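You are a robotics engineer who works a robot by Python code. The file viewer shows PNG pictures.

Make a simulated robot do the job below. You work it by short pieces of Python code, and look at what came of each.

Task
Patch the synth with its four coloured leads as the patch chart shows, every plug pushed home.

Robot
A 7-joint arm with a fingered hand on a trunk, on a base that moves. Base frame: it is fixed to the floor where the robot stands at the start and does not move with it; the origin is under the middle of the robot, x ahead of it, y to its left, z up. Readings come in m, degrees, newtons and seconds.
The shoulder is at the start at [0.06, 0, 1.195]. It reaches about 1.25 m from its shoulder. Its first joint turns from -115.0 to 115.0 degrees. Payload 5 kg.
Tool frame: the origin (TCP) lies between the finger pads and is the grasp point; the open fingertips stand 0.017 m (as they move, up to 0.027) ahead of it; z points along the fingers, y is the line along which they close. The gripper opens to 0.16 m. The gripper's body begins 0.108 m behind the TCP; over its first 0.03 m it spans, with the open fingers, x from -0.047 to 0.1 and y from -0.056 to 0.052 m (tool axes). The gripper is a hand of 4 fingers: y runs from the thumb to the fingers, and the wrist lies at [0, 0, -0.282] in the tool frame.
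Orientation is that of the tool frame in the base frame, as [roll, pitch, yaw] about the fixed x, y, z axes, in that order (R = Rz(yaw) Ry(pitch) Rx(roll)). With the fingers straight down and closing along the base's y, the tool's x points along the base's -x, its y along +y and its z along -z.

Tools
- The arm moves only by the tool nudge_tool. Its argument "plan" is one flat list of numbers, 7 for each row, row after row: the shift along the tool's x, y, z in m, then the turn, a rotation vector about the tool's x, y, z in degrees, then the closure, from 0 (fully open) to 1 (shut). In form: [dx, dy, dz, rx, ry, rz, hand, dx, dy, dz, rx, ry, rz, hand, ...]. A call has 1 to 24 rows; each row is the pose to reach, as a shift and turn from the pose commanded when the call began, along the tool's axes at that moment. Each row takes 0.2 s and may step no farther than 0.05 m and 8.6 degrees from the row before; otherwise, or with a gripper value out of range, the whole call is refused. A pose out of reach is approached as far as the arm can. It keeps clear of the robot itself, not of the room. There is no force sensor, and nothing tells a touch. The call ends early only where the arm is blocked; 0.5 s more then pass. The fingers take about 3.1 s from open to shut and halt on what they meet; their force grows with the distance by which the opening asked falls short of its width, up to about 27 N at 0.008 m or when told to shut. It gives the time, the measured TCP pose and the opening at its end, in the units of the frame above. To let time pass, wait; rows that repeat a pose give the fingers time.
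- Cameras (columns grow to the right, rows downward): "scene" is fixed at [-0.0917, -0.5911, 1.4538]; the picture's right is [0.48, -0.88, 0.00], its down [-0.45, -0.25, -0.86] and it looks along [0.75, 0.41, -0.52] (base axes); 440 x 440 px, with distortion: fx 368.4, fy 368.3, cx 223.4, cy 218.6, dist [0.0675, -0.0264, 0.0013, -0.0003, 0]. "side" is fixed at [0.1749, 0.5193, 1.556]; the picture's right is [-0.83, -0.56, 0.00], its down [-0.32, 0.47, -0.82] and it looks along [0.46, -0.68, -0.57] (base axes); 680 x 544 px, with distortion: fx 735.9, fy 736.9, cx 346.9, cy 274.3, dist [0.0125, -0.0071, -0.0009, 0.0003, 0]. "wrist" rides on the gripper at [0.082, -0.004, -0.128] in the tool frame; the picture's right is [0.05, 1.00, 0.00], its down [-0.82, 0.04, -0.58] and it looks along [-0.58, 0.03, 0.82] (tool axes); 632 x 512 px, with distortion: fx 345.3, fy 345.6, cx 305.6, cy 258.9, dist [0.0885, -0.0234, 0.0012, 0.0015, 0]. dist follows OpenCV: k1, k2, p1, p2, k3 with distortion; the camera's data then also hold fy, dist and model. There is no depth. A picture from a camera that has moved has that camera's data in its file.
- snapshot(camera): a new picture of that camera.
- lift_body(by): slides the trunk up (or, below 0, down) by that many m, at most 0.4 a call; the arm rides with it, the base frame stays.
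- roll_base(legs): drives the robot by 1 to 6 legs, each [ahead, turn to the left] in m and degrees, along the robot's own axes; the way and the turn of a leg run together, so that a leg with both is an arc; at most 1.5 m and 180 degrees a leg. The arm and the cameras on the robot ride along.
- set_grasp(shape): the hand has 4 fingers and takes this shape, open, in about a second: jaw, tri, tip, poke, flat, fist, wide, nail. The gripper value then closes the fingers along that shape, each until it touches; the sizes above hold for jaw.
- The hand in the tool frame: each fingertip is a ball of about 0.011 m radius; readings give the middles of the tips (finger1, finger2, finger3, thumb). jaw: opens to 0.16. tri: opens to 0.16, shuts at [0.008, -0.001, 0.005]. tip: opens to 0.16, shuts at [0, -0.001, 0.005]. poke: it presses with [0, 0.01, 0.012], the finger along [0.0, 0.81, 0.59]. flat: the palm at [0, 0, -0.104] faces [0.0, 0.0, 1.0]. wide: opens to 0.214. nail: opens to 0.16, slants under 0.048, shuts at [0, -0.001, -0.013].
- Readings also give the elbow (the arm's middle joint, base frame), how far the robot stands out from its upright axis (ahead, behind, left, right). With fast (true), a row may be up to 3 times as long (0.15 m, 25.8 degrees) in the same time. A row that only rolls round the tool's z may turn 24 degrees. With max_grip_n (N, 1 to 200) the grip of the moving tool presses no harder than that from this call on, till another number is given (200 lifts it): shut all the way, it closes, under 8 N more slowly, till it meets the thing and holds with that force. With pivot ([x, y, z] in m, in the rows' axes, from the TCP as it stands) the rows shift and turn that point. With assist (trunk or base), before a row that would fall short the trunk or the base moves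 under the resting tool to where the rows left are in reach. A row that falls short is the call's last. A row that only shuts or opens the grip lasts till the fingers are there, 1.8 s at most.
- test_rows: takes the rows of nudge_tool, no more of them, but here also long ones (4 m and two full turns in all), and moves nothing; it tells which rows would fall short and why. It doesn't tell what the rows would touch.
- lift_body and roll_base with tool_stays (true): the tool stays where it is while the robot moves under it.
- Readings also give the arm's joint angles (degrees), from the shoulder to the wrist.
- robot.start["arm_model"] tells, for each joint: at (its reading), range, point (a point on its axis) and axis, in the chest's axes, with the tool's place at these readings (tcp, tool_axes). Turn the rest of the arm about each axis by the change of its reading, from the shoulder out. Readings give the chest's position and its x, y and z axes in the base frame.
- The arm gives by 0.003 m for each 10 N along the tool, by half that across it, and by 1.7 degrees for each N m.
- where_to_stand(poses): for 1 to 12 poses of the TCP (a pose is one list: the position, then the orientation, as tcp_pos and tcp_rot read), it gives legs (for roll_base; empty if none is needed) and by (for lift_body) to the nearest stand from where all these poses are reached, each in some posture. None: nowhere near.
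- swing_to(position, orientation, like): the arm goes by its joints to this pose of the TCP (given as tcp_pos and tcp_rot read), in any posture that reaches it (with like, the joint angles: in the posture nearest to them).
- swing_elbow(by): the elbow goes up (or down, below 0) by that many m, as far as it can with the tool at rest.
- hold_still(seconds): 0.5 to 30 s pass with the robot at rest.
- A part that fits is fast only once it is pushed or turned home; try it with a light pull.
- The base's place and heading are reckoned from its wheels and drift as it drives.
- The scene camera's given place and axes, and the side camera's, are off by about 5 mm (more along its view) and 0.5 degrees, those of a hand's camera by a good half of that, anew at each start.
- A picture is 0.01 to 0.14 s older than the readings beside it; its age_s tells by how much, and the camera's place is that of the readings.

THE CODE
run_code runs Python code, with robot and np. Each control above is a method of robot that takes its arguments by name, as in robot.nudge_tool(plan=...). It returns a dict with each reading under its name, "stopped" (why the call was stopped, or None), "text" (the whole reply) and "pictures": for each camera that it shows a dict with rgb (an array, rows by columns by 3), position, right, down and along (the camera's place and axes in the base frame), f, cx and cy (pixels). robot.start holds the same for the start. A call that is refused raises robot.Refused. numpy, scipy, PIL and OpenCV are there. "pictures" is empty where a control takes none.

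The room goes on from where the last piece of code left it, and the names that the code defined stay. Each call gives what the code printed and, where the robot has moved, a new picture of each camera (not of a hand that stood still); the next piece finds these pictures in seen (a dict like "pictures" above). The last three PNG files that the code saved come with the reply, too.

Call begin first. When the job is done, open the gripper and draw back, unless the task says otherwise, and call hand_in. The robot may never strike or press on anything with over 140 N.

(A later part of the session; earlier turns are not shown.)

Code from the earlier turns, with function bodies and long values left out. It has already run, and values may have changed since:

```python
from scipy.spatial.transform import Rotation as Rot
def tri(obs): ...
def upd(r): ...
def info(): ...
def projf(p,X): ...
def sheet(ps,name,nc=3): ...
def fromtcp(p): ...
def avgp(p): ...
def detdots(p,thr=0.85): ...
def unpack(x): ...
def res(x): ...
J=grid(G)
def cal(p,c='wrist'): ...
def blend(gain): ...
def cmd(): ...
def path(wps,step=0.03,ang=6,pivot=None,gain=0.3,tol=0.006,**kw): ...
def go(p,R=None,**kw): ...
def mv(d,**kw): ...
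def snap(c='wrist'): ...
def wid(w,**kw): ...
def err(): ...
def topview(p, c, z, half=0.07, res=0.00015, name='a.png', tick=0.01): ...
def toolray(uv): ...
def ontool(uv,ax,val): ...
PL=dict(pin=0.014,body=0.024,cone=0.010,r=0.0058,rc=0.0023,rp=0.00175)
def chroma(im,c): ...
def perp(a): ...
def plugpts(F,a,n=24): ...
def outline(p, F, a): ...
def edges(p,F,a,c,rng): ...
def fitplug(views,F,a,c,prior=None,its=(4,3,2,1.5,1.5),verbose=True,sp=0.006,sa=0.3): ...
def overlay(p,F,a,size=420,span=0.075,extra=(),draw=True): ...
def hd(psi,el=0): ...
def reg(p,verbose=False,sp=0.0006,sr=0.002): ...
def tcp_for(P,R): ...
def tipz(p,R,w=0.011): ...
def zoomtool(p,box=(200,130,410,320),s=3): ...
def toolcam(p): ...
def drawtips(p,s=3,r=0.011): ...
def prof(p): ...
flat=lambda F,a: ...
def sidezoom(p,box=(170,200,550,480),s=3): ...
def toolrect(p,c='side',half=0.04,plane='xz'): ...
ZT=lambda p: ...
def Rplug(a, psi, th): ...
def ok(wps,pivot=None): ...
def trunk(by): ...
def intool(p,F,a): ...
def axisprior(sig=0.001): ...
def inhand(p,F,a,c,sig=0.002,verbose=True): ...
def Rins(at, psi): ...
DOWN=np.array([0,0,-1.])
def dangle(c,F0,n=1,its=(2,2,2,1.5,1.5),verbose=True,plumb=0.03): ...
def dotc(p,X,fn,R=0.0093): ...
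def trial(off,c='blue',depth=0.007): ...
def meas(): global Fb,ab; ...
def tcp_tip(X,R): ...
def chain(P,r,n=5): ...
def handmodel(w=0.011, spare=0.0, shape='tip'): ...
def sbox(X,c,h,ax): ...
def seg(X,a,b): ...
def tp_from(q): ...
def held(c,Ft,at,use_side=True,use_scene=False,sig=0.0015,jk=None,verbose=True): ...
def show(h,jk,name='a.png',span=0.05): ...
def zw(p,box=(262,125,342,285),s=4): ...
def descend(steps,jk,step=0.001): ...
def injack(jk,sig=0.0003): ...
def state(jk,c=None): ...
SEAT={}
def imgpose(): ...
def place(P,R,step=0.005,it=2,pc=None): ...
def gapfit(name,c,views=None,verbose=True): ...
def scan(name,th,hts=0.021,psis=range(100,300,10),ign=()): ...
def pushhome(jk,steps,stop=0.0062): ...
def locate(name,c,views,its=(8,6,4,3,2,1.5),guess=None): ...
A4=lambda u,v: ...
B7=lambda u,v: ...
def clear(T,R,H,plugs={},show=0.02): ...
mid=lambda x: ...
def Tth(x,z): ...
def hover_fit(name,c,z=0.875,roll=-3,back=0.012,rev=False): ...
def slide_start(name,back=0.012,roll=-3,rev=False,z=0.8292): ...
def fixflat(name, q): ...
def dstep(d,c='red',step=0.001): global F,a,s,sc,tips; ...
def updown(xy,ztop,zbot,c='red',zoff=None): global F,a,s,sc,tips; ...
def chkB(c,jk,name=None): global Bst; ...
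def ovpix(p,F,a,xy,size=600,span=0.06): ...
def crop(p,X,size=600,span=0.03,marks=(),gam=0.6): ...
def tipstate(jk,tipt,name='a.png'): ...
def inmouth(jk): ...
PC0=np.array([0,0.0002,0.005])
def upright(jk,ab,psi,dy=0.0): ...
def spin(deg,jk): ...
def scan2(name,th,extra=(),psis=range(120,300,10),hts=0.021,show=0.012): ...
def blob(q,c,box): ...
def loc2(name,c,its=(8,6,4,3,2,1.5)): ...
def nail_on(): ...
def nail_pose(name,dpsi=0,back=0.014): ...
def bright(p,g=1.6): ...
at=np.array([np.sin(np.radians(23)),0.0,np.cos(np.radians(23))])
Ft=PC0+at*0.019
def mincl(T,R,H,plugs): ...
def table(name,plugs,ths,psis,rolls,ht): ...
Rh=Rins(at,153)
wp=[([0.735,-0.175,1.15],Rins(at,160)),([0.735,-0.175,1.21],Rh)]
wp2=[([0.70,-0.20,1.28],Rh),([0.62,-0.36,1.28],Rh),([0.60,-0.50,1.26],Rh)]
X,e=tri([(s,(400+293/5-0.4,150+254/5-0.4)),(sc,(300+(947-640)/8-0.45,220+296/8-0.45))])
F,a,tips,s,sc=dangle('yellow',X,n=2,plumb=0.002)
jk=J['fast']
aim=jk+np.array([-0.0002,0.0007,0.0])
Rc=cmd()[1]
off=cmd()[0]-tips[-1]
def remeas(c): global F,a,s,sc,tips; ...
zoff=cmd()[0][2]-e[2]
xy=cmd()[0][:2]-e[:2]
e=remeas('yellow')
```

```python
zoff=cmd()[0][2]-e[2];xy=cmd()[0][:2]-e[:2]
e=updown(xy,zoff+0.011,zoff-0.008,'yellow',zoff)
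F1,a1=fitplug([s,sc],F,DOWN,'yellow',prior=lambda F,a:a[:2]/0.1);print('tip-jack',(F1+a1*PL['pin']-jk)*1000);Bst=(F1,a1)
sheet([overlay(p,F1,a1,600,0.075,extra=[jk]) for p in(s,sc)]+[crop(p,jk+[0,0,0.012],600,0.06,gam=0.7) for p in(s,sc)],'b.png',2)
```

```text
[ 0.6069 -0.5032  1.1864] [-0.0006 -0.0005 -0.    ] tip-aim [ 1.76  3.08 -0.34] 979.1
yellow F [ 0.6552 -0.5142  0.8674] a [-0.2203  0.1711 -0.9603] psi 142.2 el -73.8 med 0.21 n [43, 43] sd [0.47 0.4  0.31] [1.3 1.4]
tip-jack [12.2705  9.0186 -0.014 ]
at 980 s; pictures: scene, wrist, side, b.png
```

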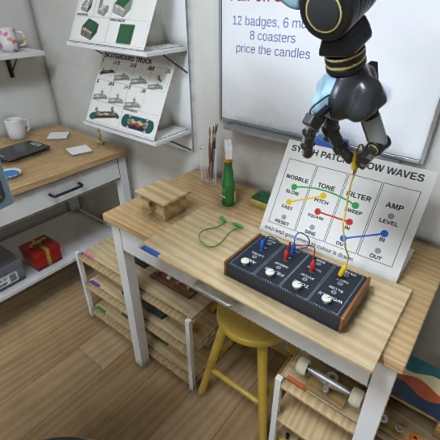

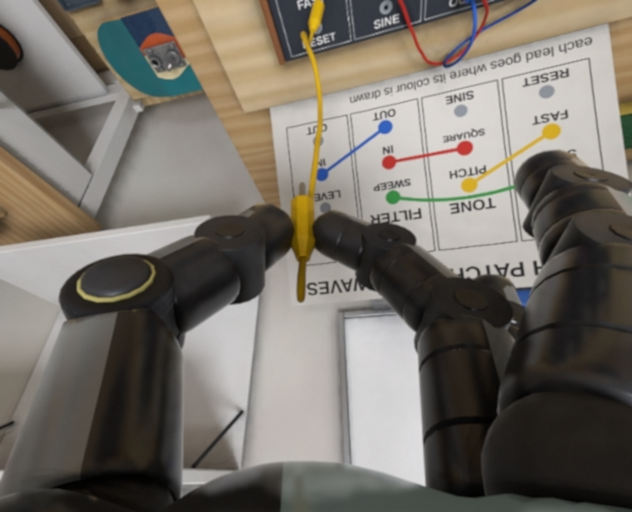

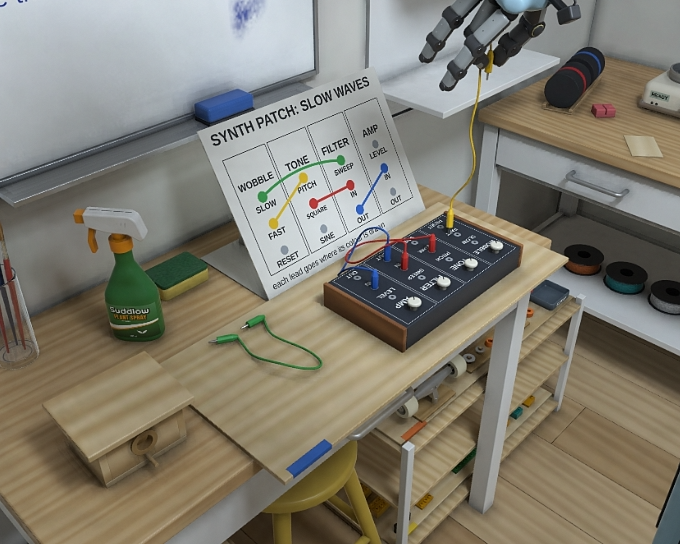

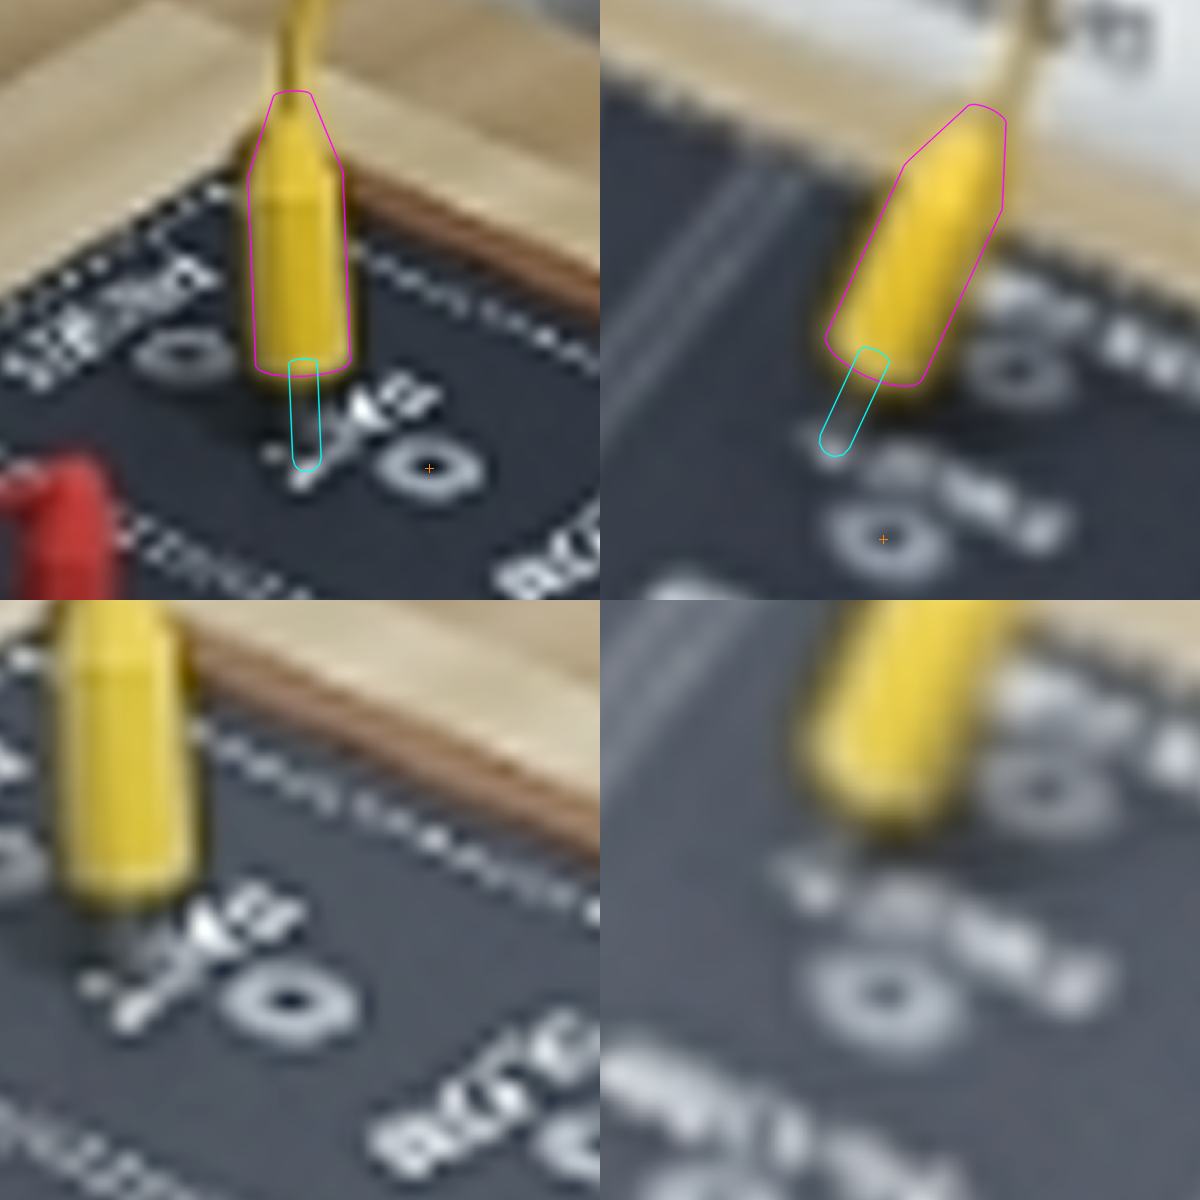

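```python
go([xy[0],xy[1],zoff+0.018],Rc,step=0.002,gain=0)
F=aim+[0,0,0.018+PL['pin']]
for i in range(3):
    upd(robot.hold_still(seconds=0.7));e=remeas('yellow')
e=updown(xy,zoff+0.024,zoff+0.005,'yellow',zoff);e=remeas('yellow')
e=updown(xy,zoff+0.011,zoff+0.004,'yellow',zoff);e=remeas('yellow')
sheet([overlay(p,F,a,600,0.075,extra=[jk]) for p in(s,sc)],'b.png',2)
```

```text
again [ 1.47  1.88 18.05]
  again [ 1.48  1.88 18.11]
  again [ 1.45  1.89 18.08]
[ 0.6069 -0.5032  1.1994] [0.0003 0.0005 0.0009] tip-aim [0.3  0.86 5.32] 989.6
  again [0.31 0.85 5.33]
[ 0.6069 -0.5032  1.1984] [ 0.0006 -0.0012 -0.0002] tip-aim [-0.08  0.45  4.22] 992.0
  again [-0.1   0.47  4.21]
at 992 s; pictures: scene, wrist, side, b.png
```

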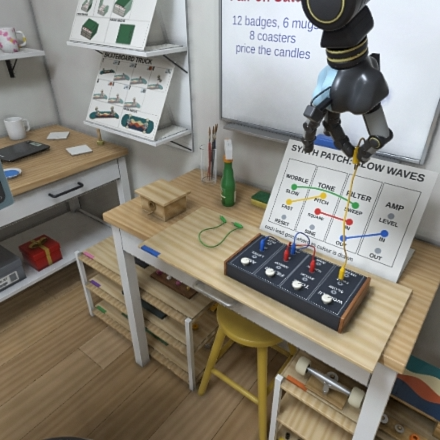

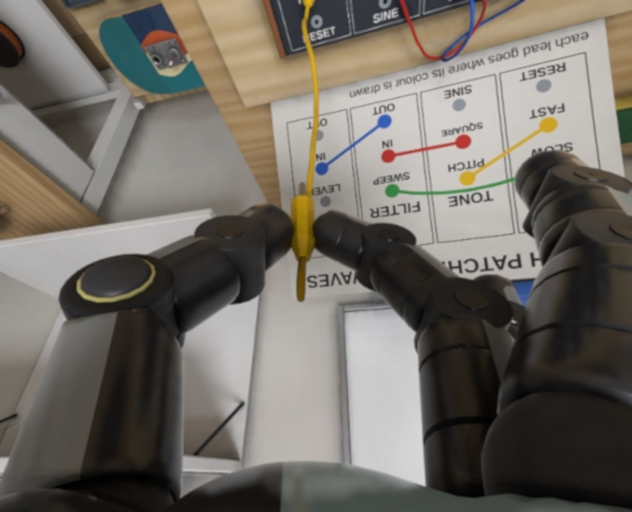

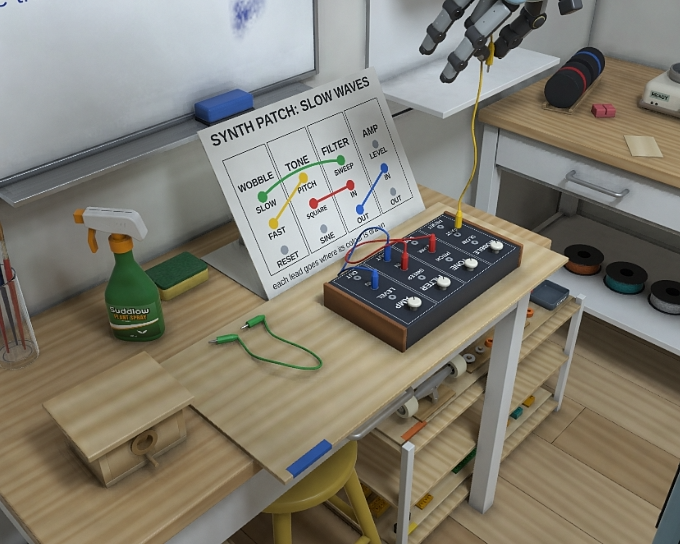

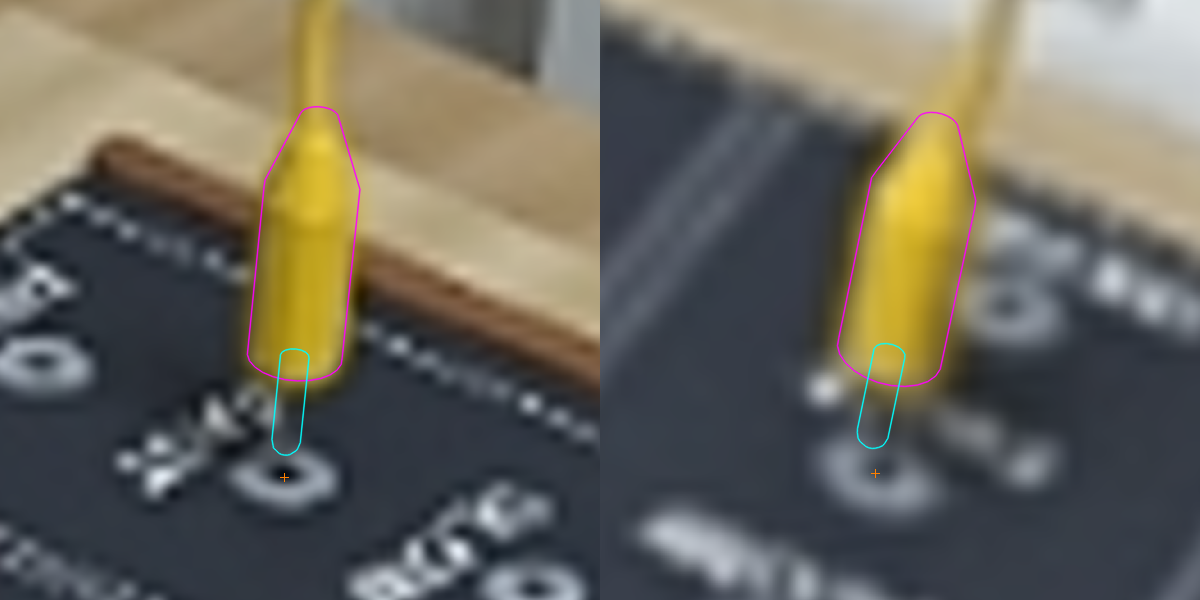

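```python
aim=jk+np.array([-0.0003,0.0001,0.0]);xy=xy+[0,-0.001]
e=updown(xy,zoff+0.010,zoff+0.0035,'yellow',zoff)
if np.linalg.norm(e[:2])>0.0004: xy=xy-e[:2]*0.8
e=updown(xy,zoff+0.009,zoff-0.0022,'yellow',zoff)
F1,a1=fitplug([s,sc],F,DOWN,'yellow',prior=lambda F,a:a[:2]/0.05);print('tip-jack',(F1+a1*PL['pin']-jk)*1000);Bst=(F1,a1)
sheet([overlay(p,F1,a1,600,0.075,extra=[jk]) for p in(s,sc)]+[crop(p,jk+[0,0,0.008],600,0.05,gam=0.7) for p in(s,sc)],'b.png',2)
```

```text
[ 0.6069 -0.5042  1.1979] [ 0.0003 -0.0004 -0.    ] tip-aim [0.06 0.23 3.94] 994.4
[ 0.6069 -0.5042  1.1922] [-0.0005 -0.0007  0.0011] tip-aim [ 7.15 -5.75  1.96] 997.2
yellow F [ 0.6466 -0.5266  0.87  ] a [-0.0034 -0.0111 -0.9999] psi -107.0 el -89.3 med 0.26 n [43, 43] sd [0.58 0.38 0.34] [1.2 1.4]
tip-jack [ 6.722  -5.9713  1.9674]
at 998 s; pictures: scene, wrist, side, b.png
```

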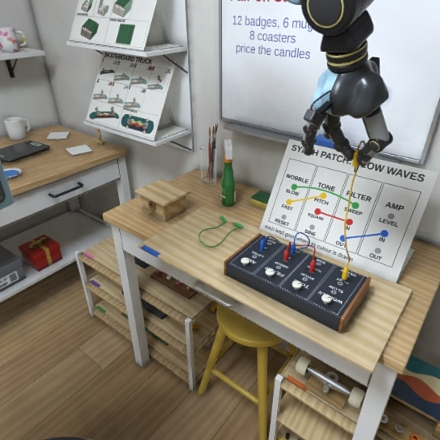

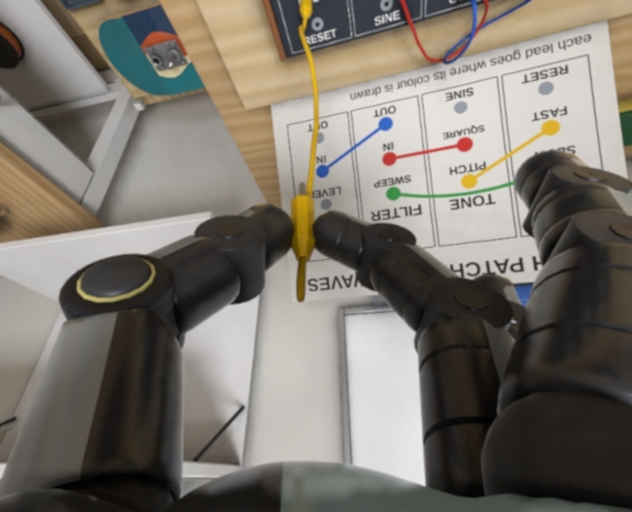

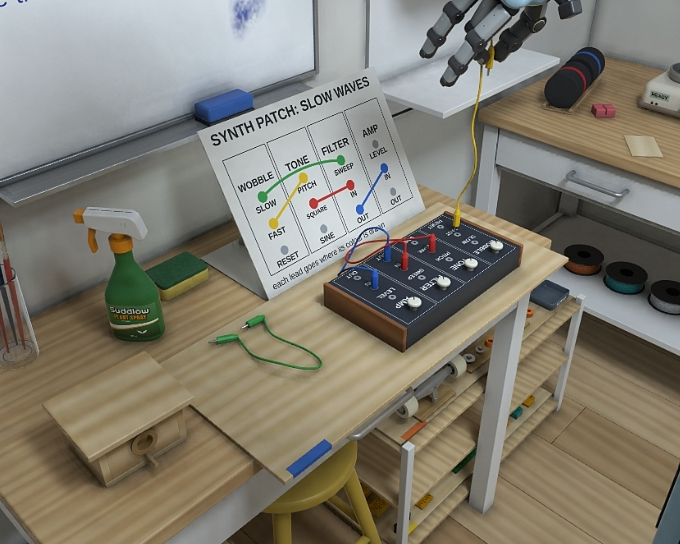

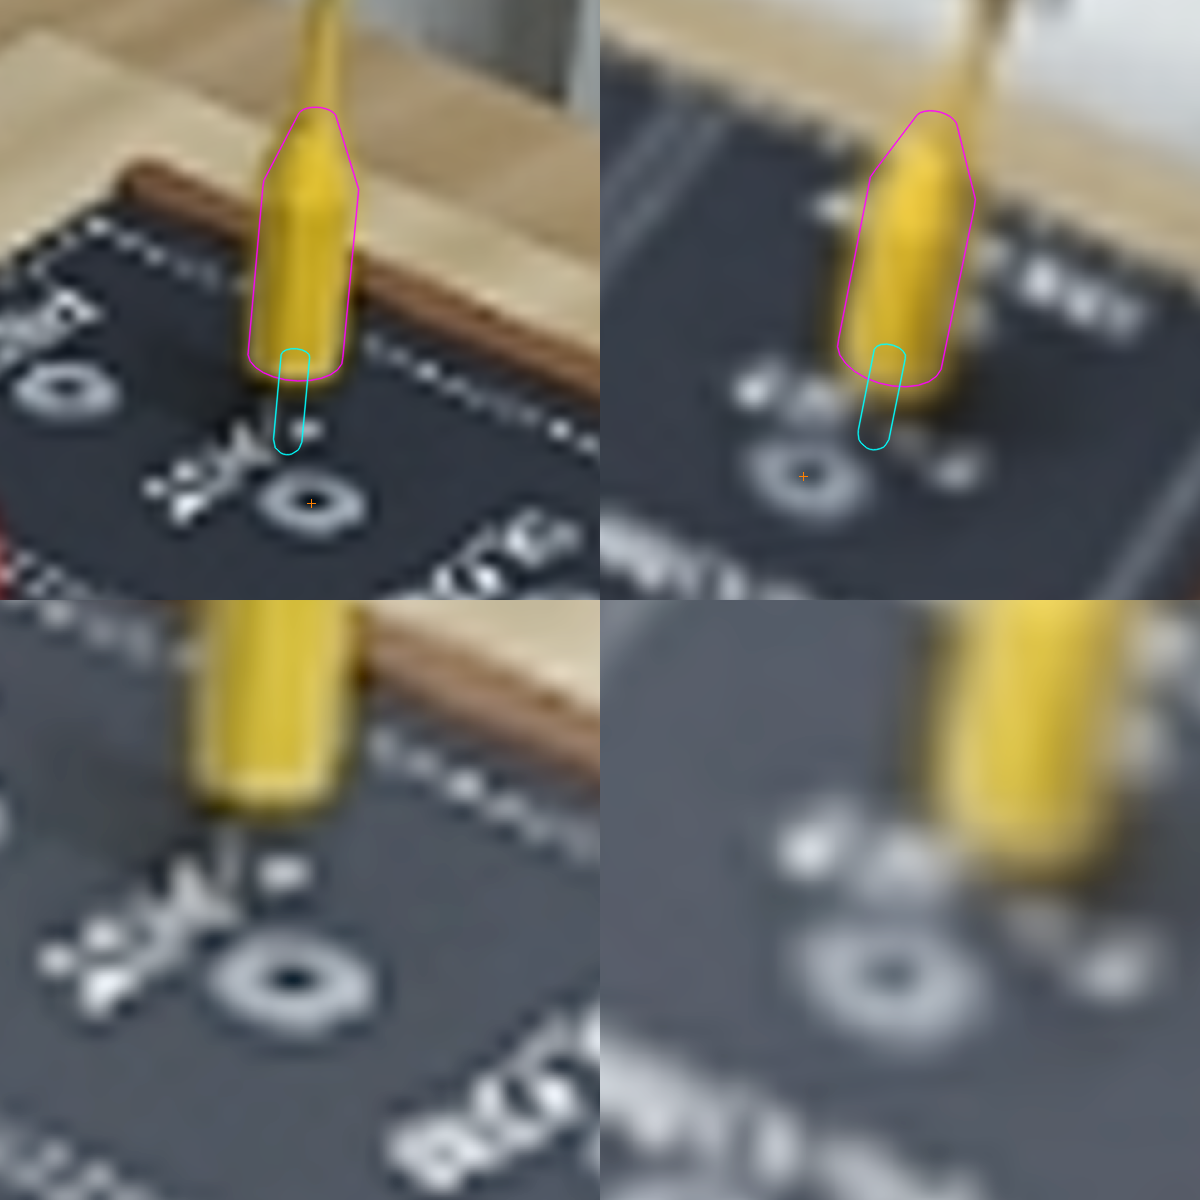

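```python
go([xy[0],xy[1],zoff+0.014],Rc,step=0.002,gain=0);F=aim+[0,0,0.014+PL['pin']]
upd(robot.hold_still(seconds=1.5));e=remeas('yellow')
ims=[]
for zb in(0.006,0.004,0.0025,0.0012):
    e=updown(xy,zoff+zb+0.007,zoff+zb,'yellow',zoff)
    ims+=[crop(p,jk+[0,0,0.008],450,0.045,gam=0.6) for p in(s,sc)]
    if np.linalg.norm(e[:2])>0.002: break
sheet(ims,'b.png',4)
```

```text
again [ 1.09 -1.14 13.76]
[ 0.6069 -0.5042  1.2004] [-0.0003  0.0004 -0.0012] tip-aim [ 1.11 -1.15 13.77] 1003.1
[ 0.6069 -0.5042  1.1984] [ 0.     -0.0009  0.0012] tip-aim [ 0.79 -0.33  4.78] 1005.2
[ 0.6069 -0.5042  1.1969] [-0.0007  0.0015  0.0007] tip-aim [ 0.09 -0.09  2.91] 1007.6
[ 0.6069 -0.5042  1.1956] [-0.0005  0.0006  0.0013] tip-aim [0.09 0.08 1.4 ] 1009.8
at 1010 s; pictures: scene, wrist, side, b.png
```

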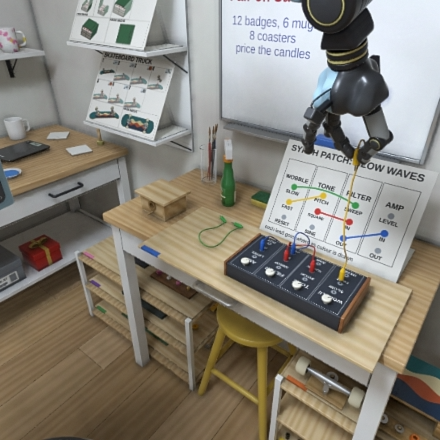

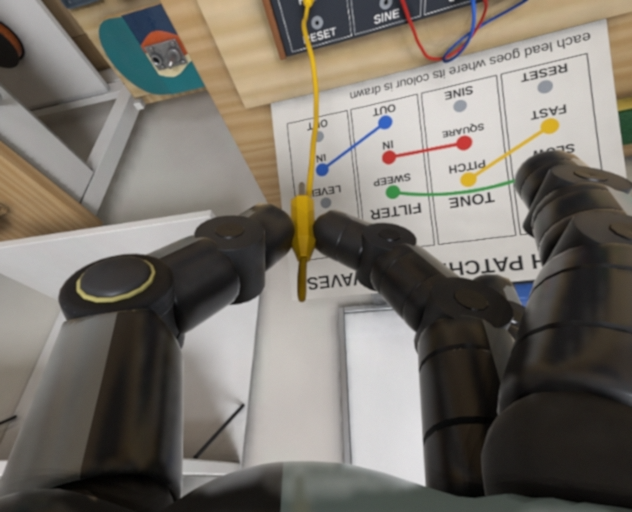

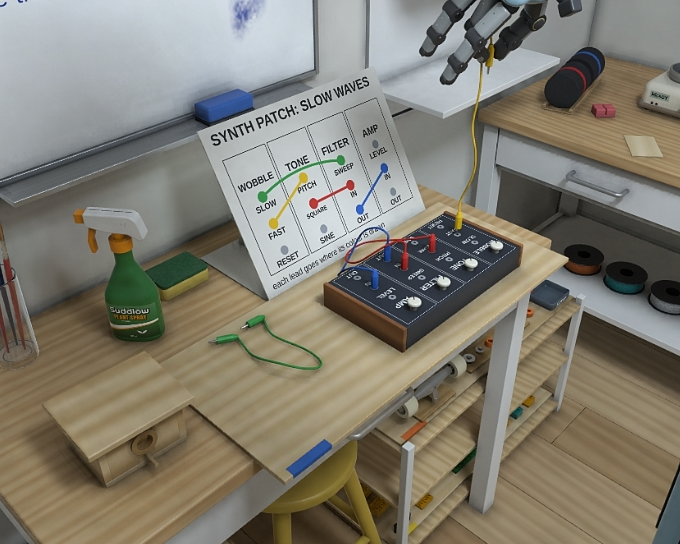

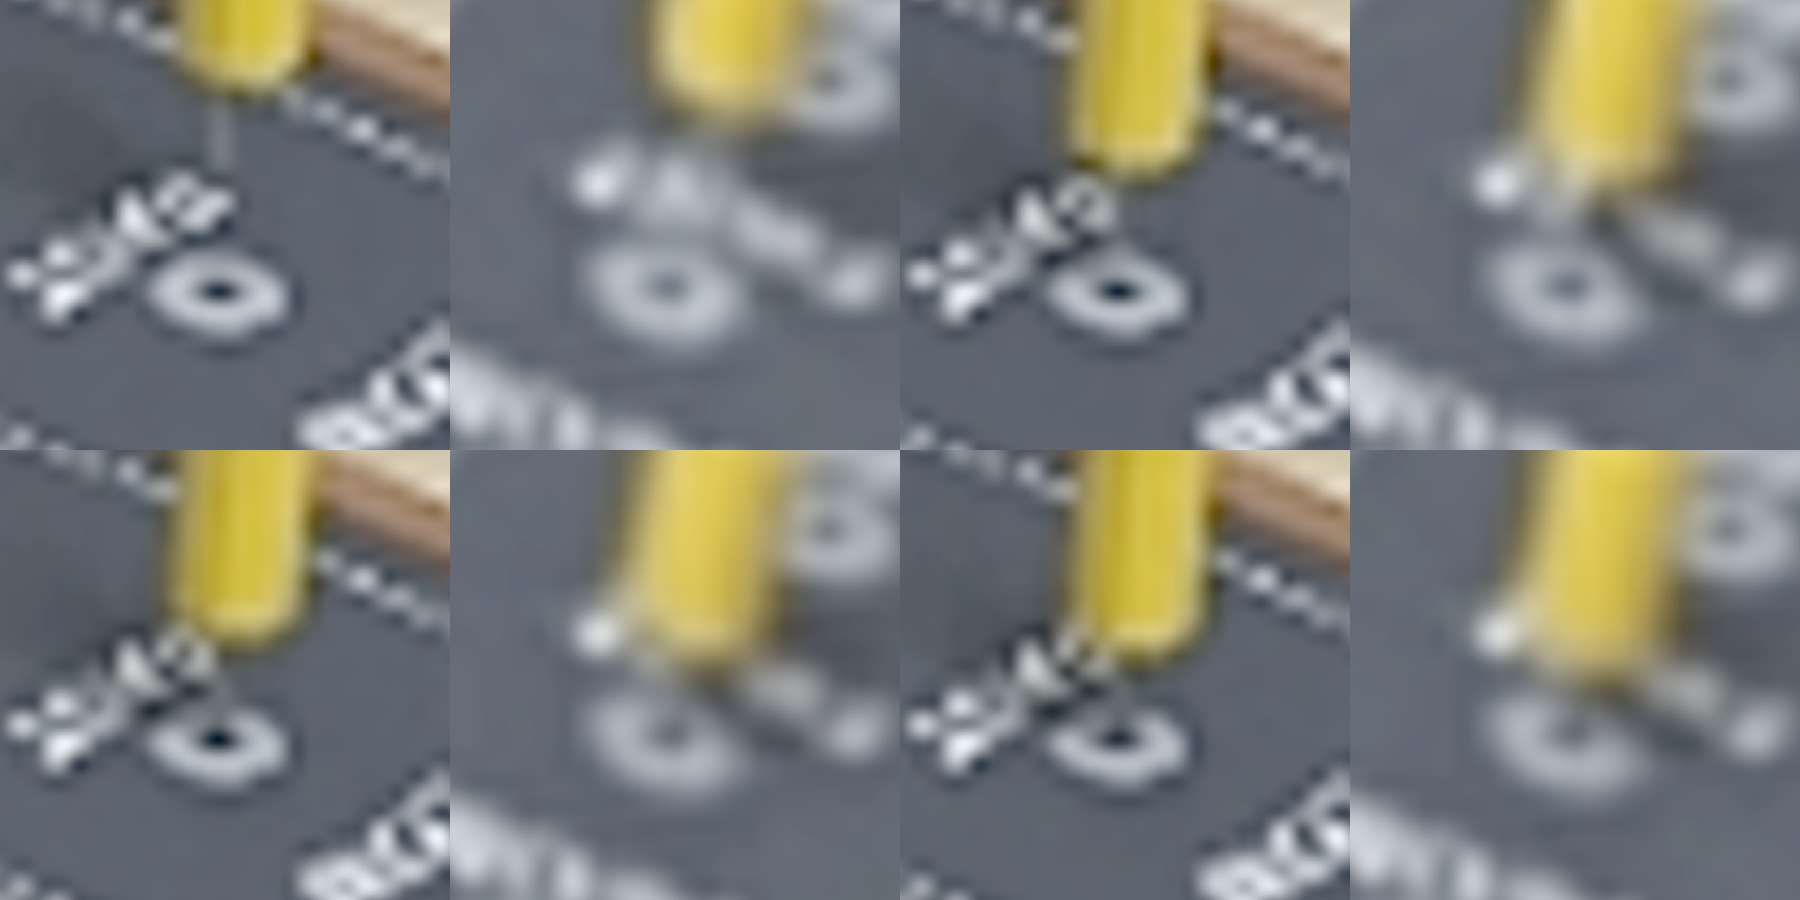

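```python
e=updown(xy,zoff+0.006,zoff-0.0002,'yellow',zoff)
upd(robot.hold_still(seconds=1.5));e=remeas('yellow')
ims=[crop(p,jk+[0,0,0.008],450,0.045,gam=0.6) for p in(s,sc)]
if np.linalg.norm(e[:2])<0.0015:
    Bst=(F,a)
    for d in([0,0,-0.004],[0.002,0,-0.008]):
        mv(d,step=0.001,gain=0);s,sc=chkB('yellow',jk)
    ims+=[crop(p,jk+[0,0,0.008],450,0.045,gam=0.6) for p in(s,sc)]
sheet(ims,'b.png',4)
```

```text
[ 0.6069 -0.5042  1.1942] [-0.0013  0.0007  0.0007] tip-aim [-0.16  0.32  0.23] 1012.2
  again [-0.2   0.31  0.19]
B tip-jack [-0.7  0.4  0.2] a [-0.01  0.   -1.  ]
B tip-jack [-0.6  0.3  0.2] a [-0. -0. -1.]
at 1017 s; pictures: scene, wrist, side, b.png
```

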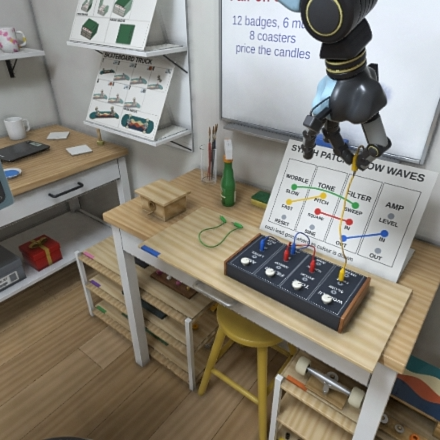

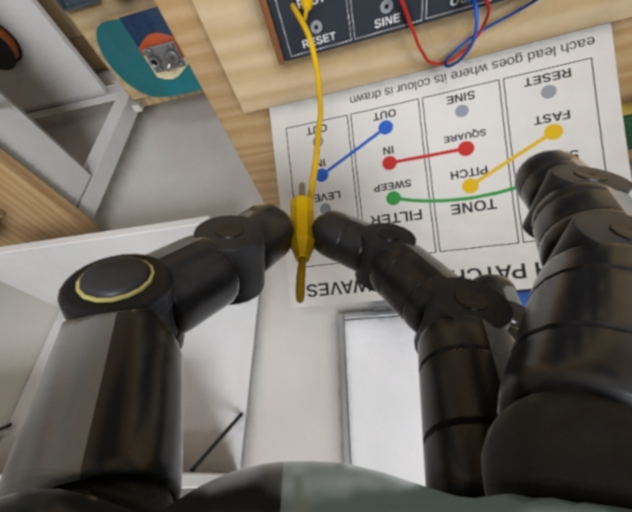

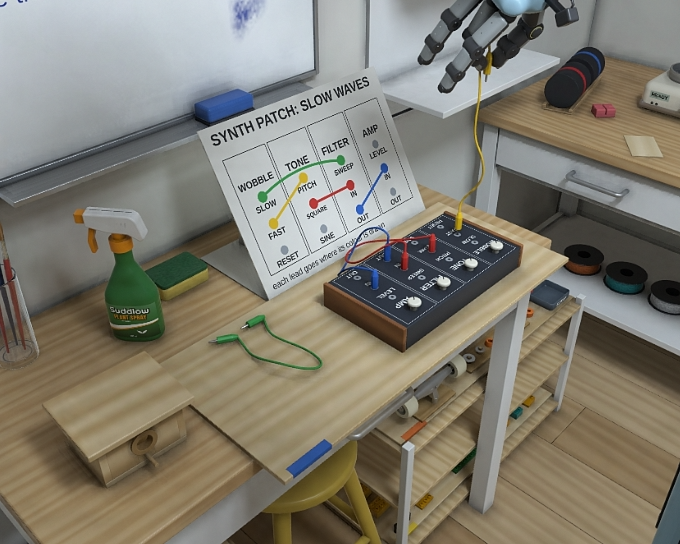

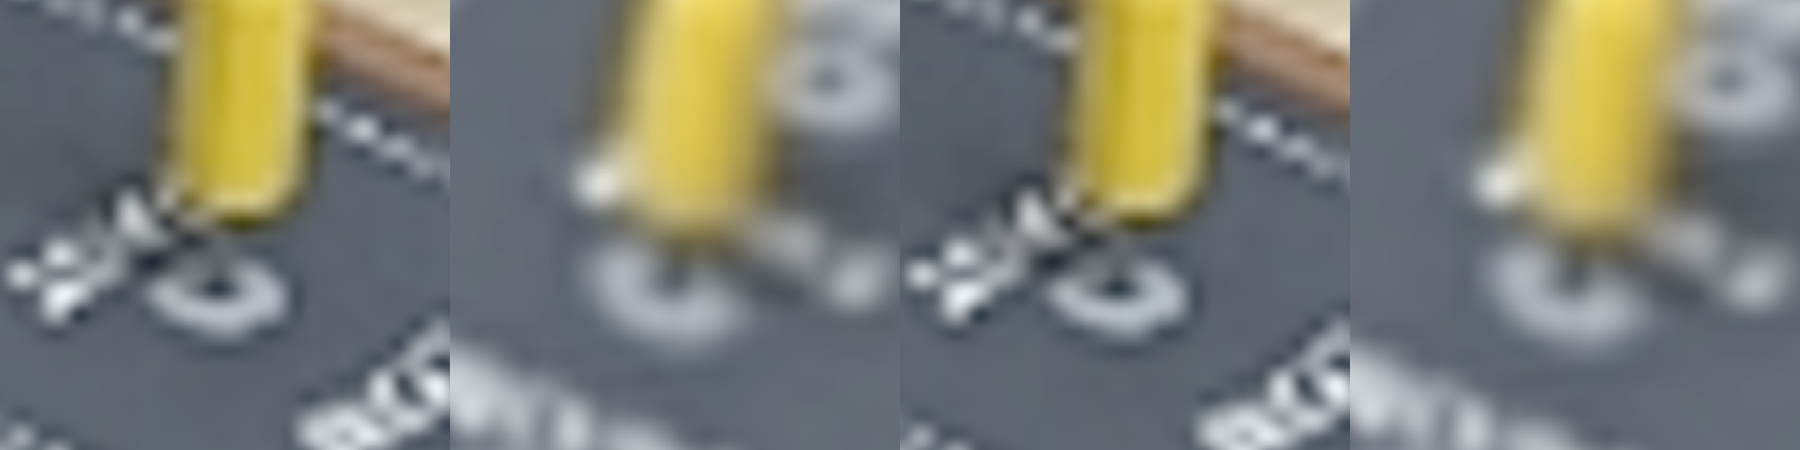

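```python
wp=[([0.625,-0.503,1.16],Rc),([0.66,-0.50,1.125],Rc),([0.685,-0.49,1.075],Rc)]
print(ok(wp+[([0.68,-0.46,1.0],Rc),(tcp_for(J['pitch']+[0,0,0.05],Rc),Rc)]))
ims=[]
for x in wp:
    path([x],step=0.006);s,sc=chkB('yellow',jk);ims.append(sidezoom(s,(340,40,600,300),2))
info();sheet(ims,'a.png',3)
```

```text
True
B tip-jack [ 0.3  0.  -0.8] a [-0.19  0.09 -0.98]
B tip-jack [ 0.3  0.2 -0.9] a [-0.21  0.09 -0.97]
B tip-jack [-0.3  0.4 -0.6] a [-0.26  0.05 -0.96]
t 1023.7 pos [0.6853, -0.4897, 1.0746] rot [179.7, 22.8, 152.8] w 0.0095 q [1.6, 65.2, -57.3, 99.1, -87.0, -47.7, 14.4] elbow [0.5215, -0.0482, 1.5754] chest z 1.3855
at 1024 s; pictures: scene, wrist, side, a.png
```

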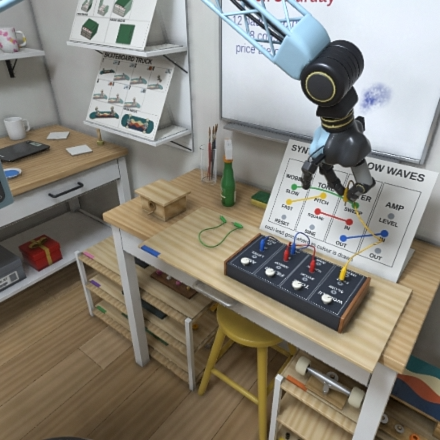

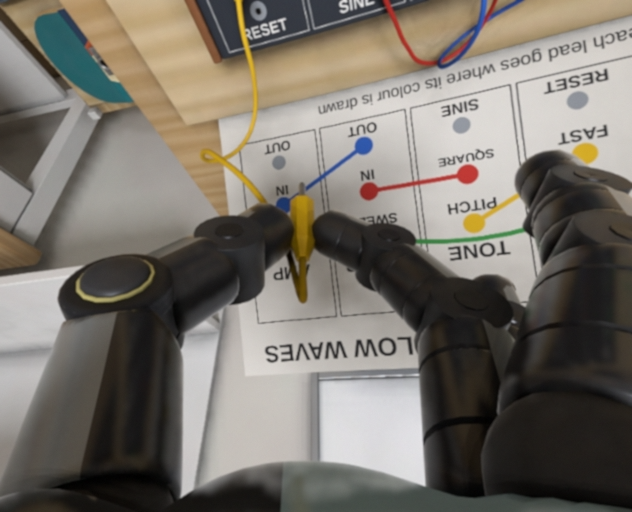

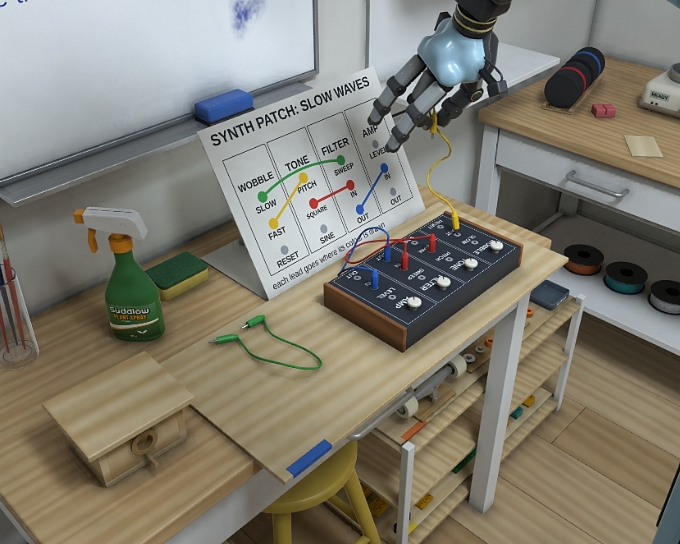

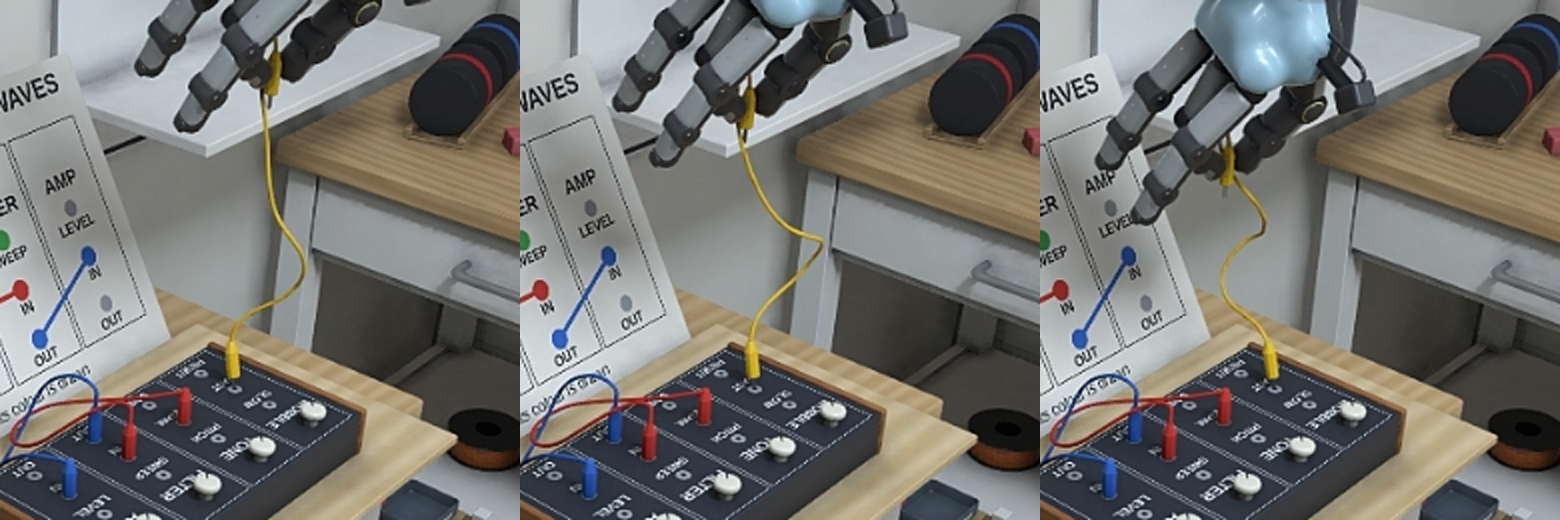

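```python
ims=[]
for x in [([0.675,-0.47,1.03],Rc),([0.655,-0.455,0.985],Rc)]:
    path([x],step=0.006);s,sc=chkB('yellow',jk)
jA=J['pitch']
h=held('yellow',Ft,at,jk=jA,sig=0.002,use_scene=False)
Xb=h['F']+h['a']*(PL['pin']-PL['rp'])
sheet([crop(h[k],Xb,600,0.06,[(Xb,(0,255,255)),(h['F'],(255,0,255))],gam=0.7) for k in('q','s','sc')],'a.png',3)
```

```text
B tip-jack [-0.1  0.2 -0.8] a [-0.24  0.04 -0.97]
B tip-jack [-0.2  0.2 -0.6] a [-0.24  0.03 -0.97]
tip-jack [ 44.91 -16.72  93.69] tilt [ 5.5 -5.6] theta 15.6 pinch 19.2 off [-0.5 -0.7  0.1] tcp(img) [ 0.6541 -0.4542  0.9851] cmd-img [ 0.6 -0.9 -0.4]
at 1029 s; pictures: scene, wrist, side, a.png
```

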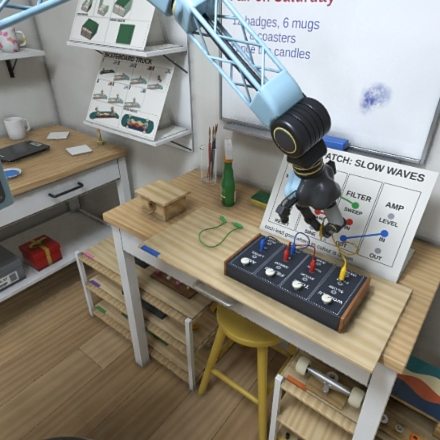

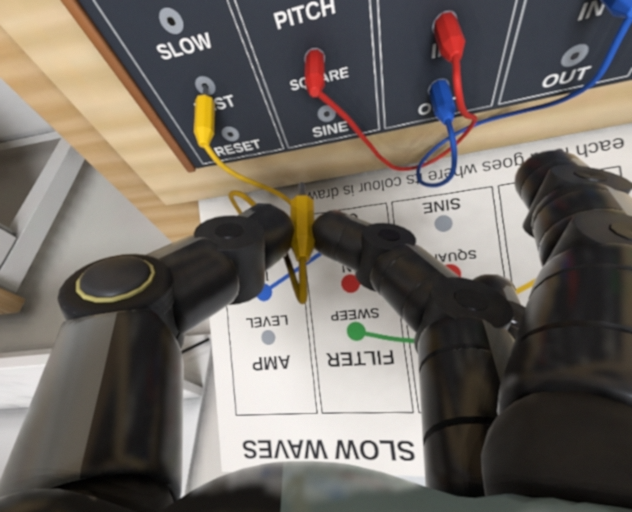

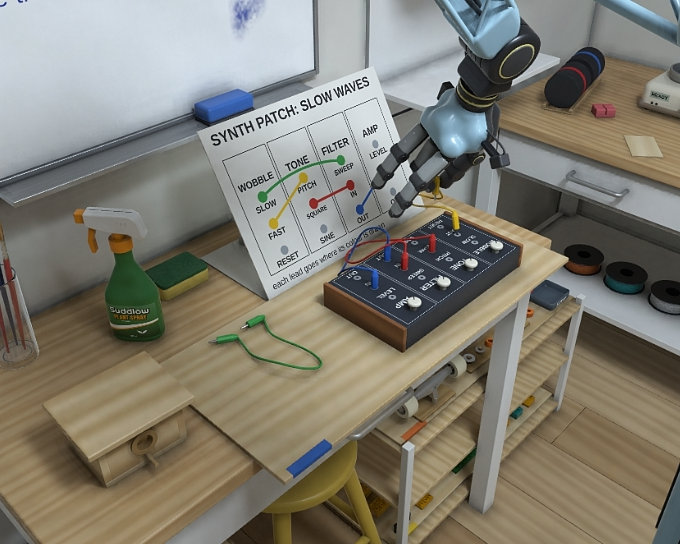

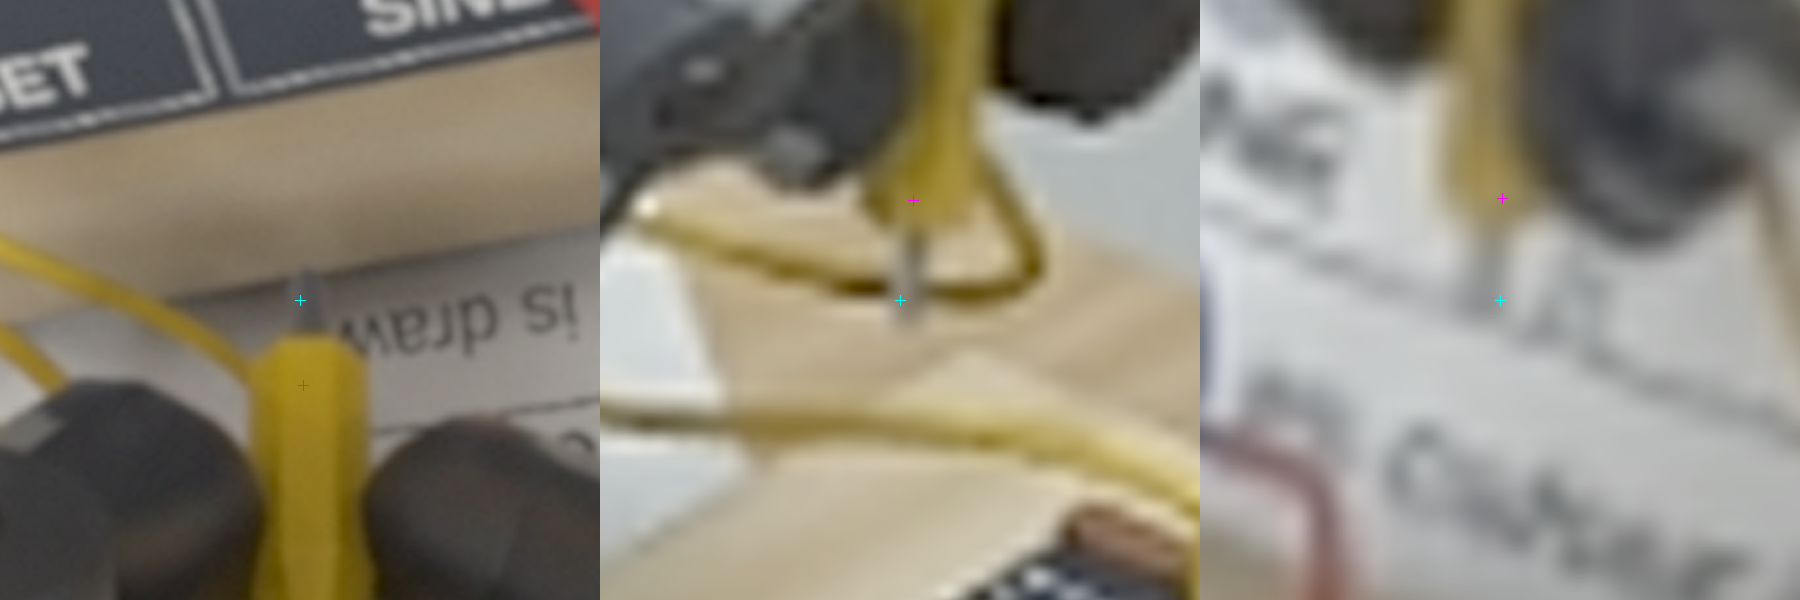

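```python
def croppix(p,X,xy,size=600,span=0.06):
    c=projf(p,X)[0];dist=np.linalg.norm(X-p['position']);s_=size/(span/dist*p['f']);return c+(np.array(xy)-size/2)/s_
obs=[(h['q'],croppix(h['q'],Xb,(308,288))),(h['s'],croppix(h['s'],Xb,(305,312))),(h['sc'],croppix(h['sc'],Xb,(286,305)))]
for ob in(obs[:2],obs):
    X,e=tri(ob);ball=h['tR'].T@(X-h['tp']);d=ball-PC0;print(e,ball,np.linalg.norm(d),np.degrees(np.arctan2(d[0],d[2])))
at=d/np.linalg.norm(d);tipt=ball+at*PL['rp'];Ft=tipt-at*PL['pin']
Rh=Rins(at,153);print(Rot.from_matrix(Rh).as_euler('xyz',degrees=True))
pl=dict(SEAT);pl['B']=Bst
for hh in(0.012,-0.006): print(clear(tcp_tip(jA+[0,0,hh],Rh),Rh,handmodel(0.0095,0.8),pl,0.025))
```

```text
[0.0001, 0.0001] [ 0.0096 -0.0004  0.0349] 0.0313997422545922 17.863985893758944
[0.0002, 0.0002, 0.0001] [ 0.0094 -0.0005  0.0352] 0.03161280394875777 17.369733264463132
[178.6366  17.3651 148.4407]
fil_out:17(sp3) square:21(finger) fil_in:22(sp3)
fil_out:3(sp3) fil_in:11(sp3) synth:12(thumb) knobT:18(thumb) square:19(finger)
at 1029 s; pictures: none, as the robot has not moved
```

```python
Rh=Rins(at,157);print(Rot.from_matrix(Rh).as_euler('xyz',degrees=True))
for hh in(0.012,-0.006,-0.014): print(clear(tcp_tip(jA+[0,0,hh],Rh),Rh,handmodel(0.0095,0.8),pl,0.025))
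path([(tcp_tip(jA+[0.005,0,0.06],Rh),Rh),(tcp_tip(jA+[0,0,0.012],Rh),Rh)],step=0.005,ang=2,gain=0);e=tipstate(jA,tipt,None);chkB('yellow',jk)
mv(np.array([0,0,0.004])-e,step=0.002,gain=0);e=tipstate(jA,tipt);info()
```

```text
[178.6366  17.3651 152.4407]
fil_in:20(sp3) fil_out:21(sp3) square:22(finger)
fil_in:8(sp3) fil_out:9(sp3) synth:12(thumb) knobT:19(thumb) square:20(finger)
synth:4(thumb) fil_in:4(sp3) fil_out:6(sp3) knobT:16(thumb) square:20(finger)
tip-jack [-1.25  0.08 12.04] img-cmd [-1.    0.1   0.04]
B tip-jack [ 4.1  0.5 -0.8] a [-0.08  0.05 -1.  ]
tip-jack [ 0.54 -0.04  4.79] img-cmd [-0.51  0.03  0.84]
t 1035.4 pos [0.6145, -0.4418, 0.896] rot [178.7, 17.1, 152.6] w 0.0095 q [4.0, 76.0, -48.2, 103.0, -73.4, -45.0, 1.7] elbow [0.5472, -0.0666, 1.4766] chest z 1.3844
at 1035 s; pictures: scene, wrist, side, a.png
```

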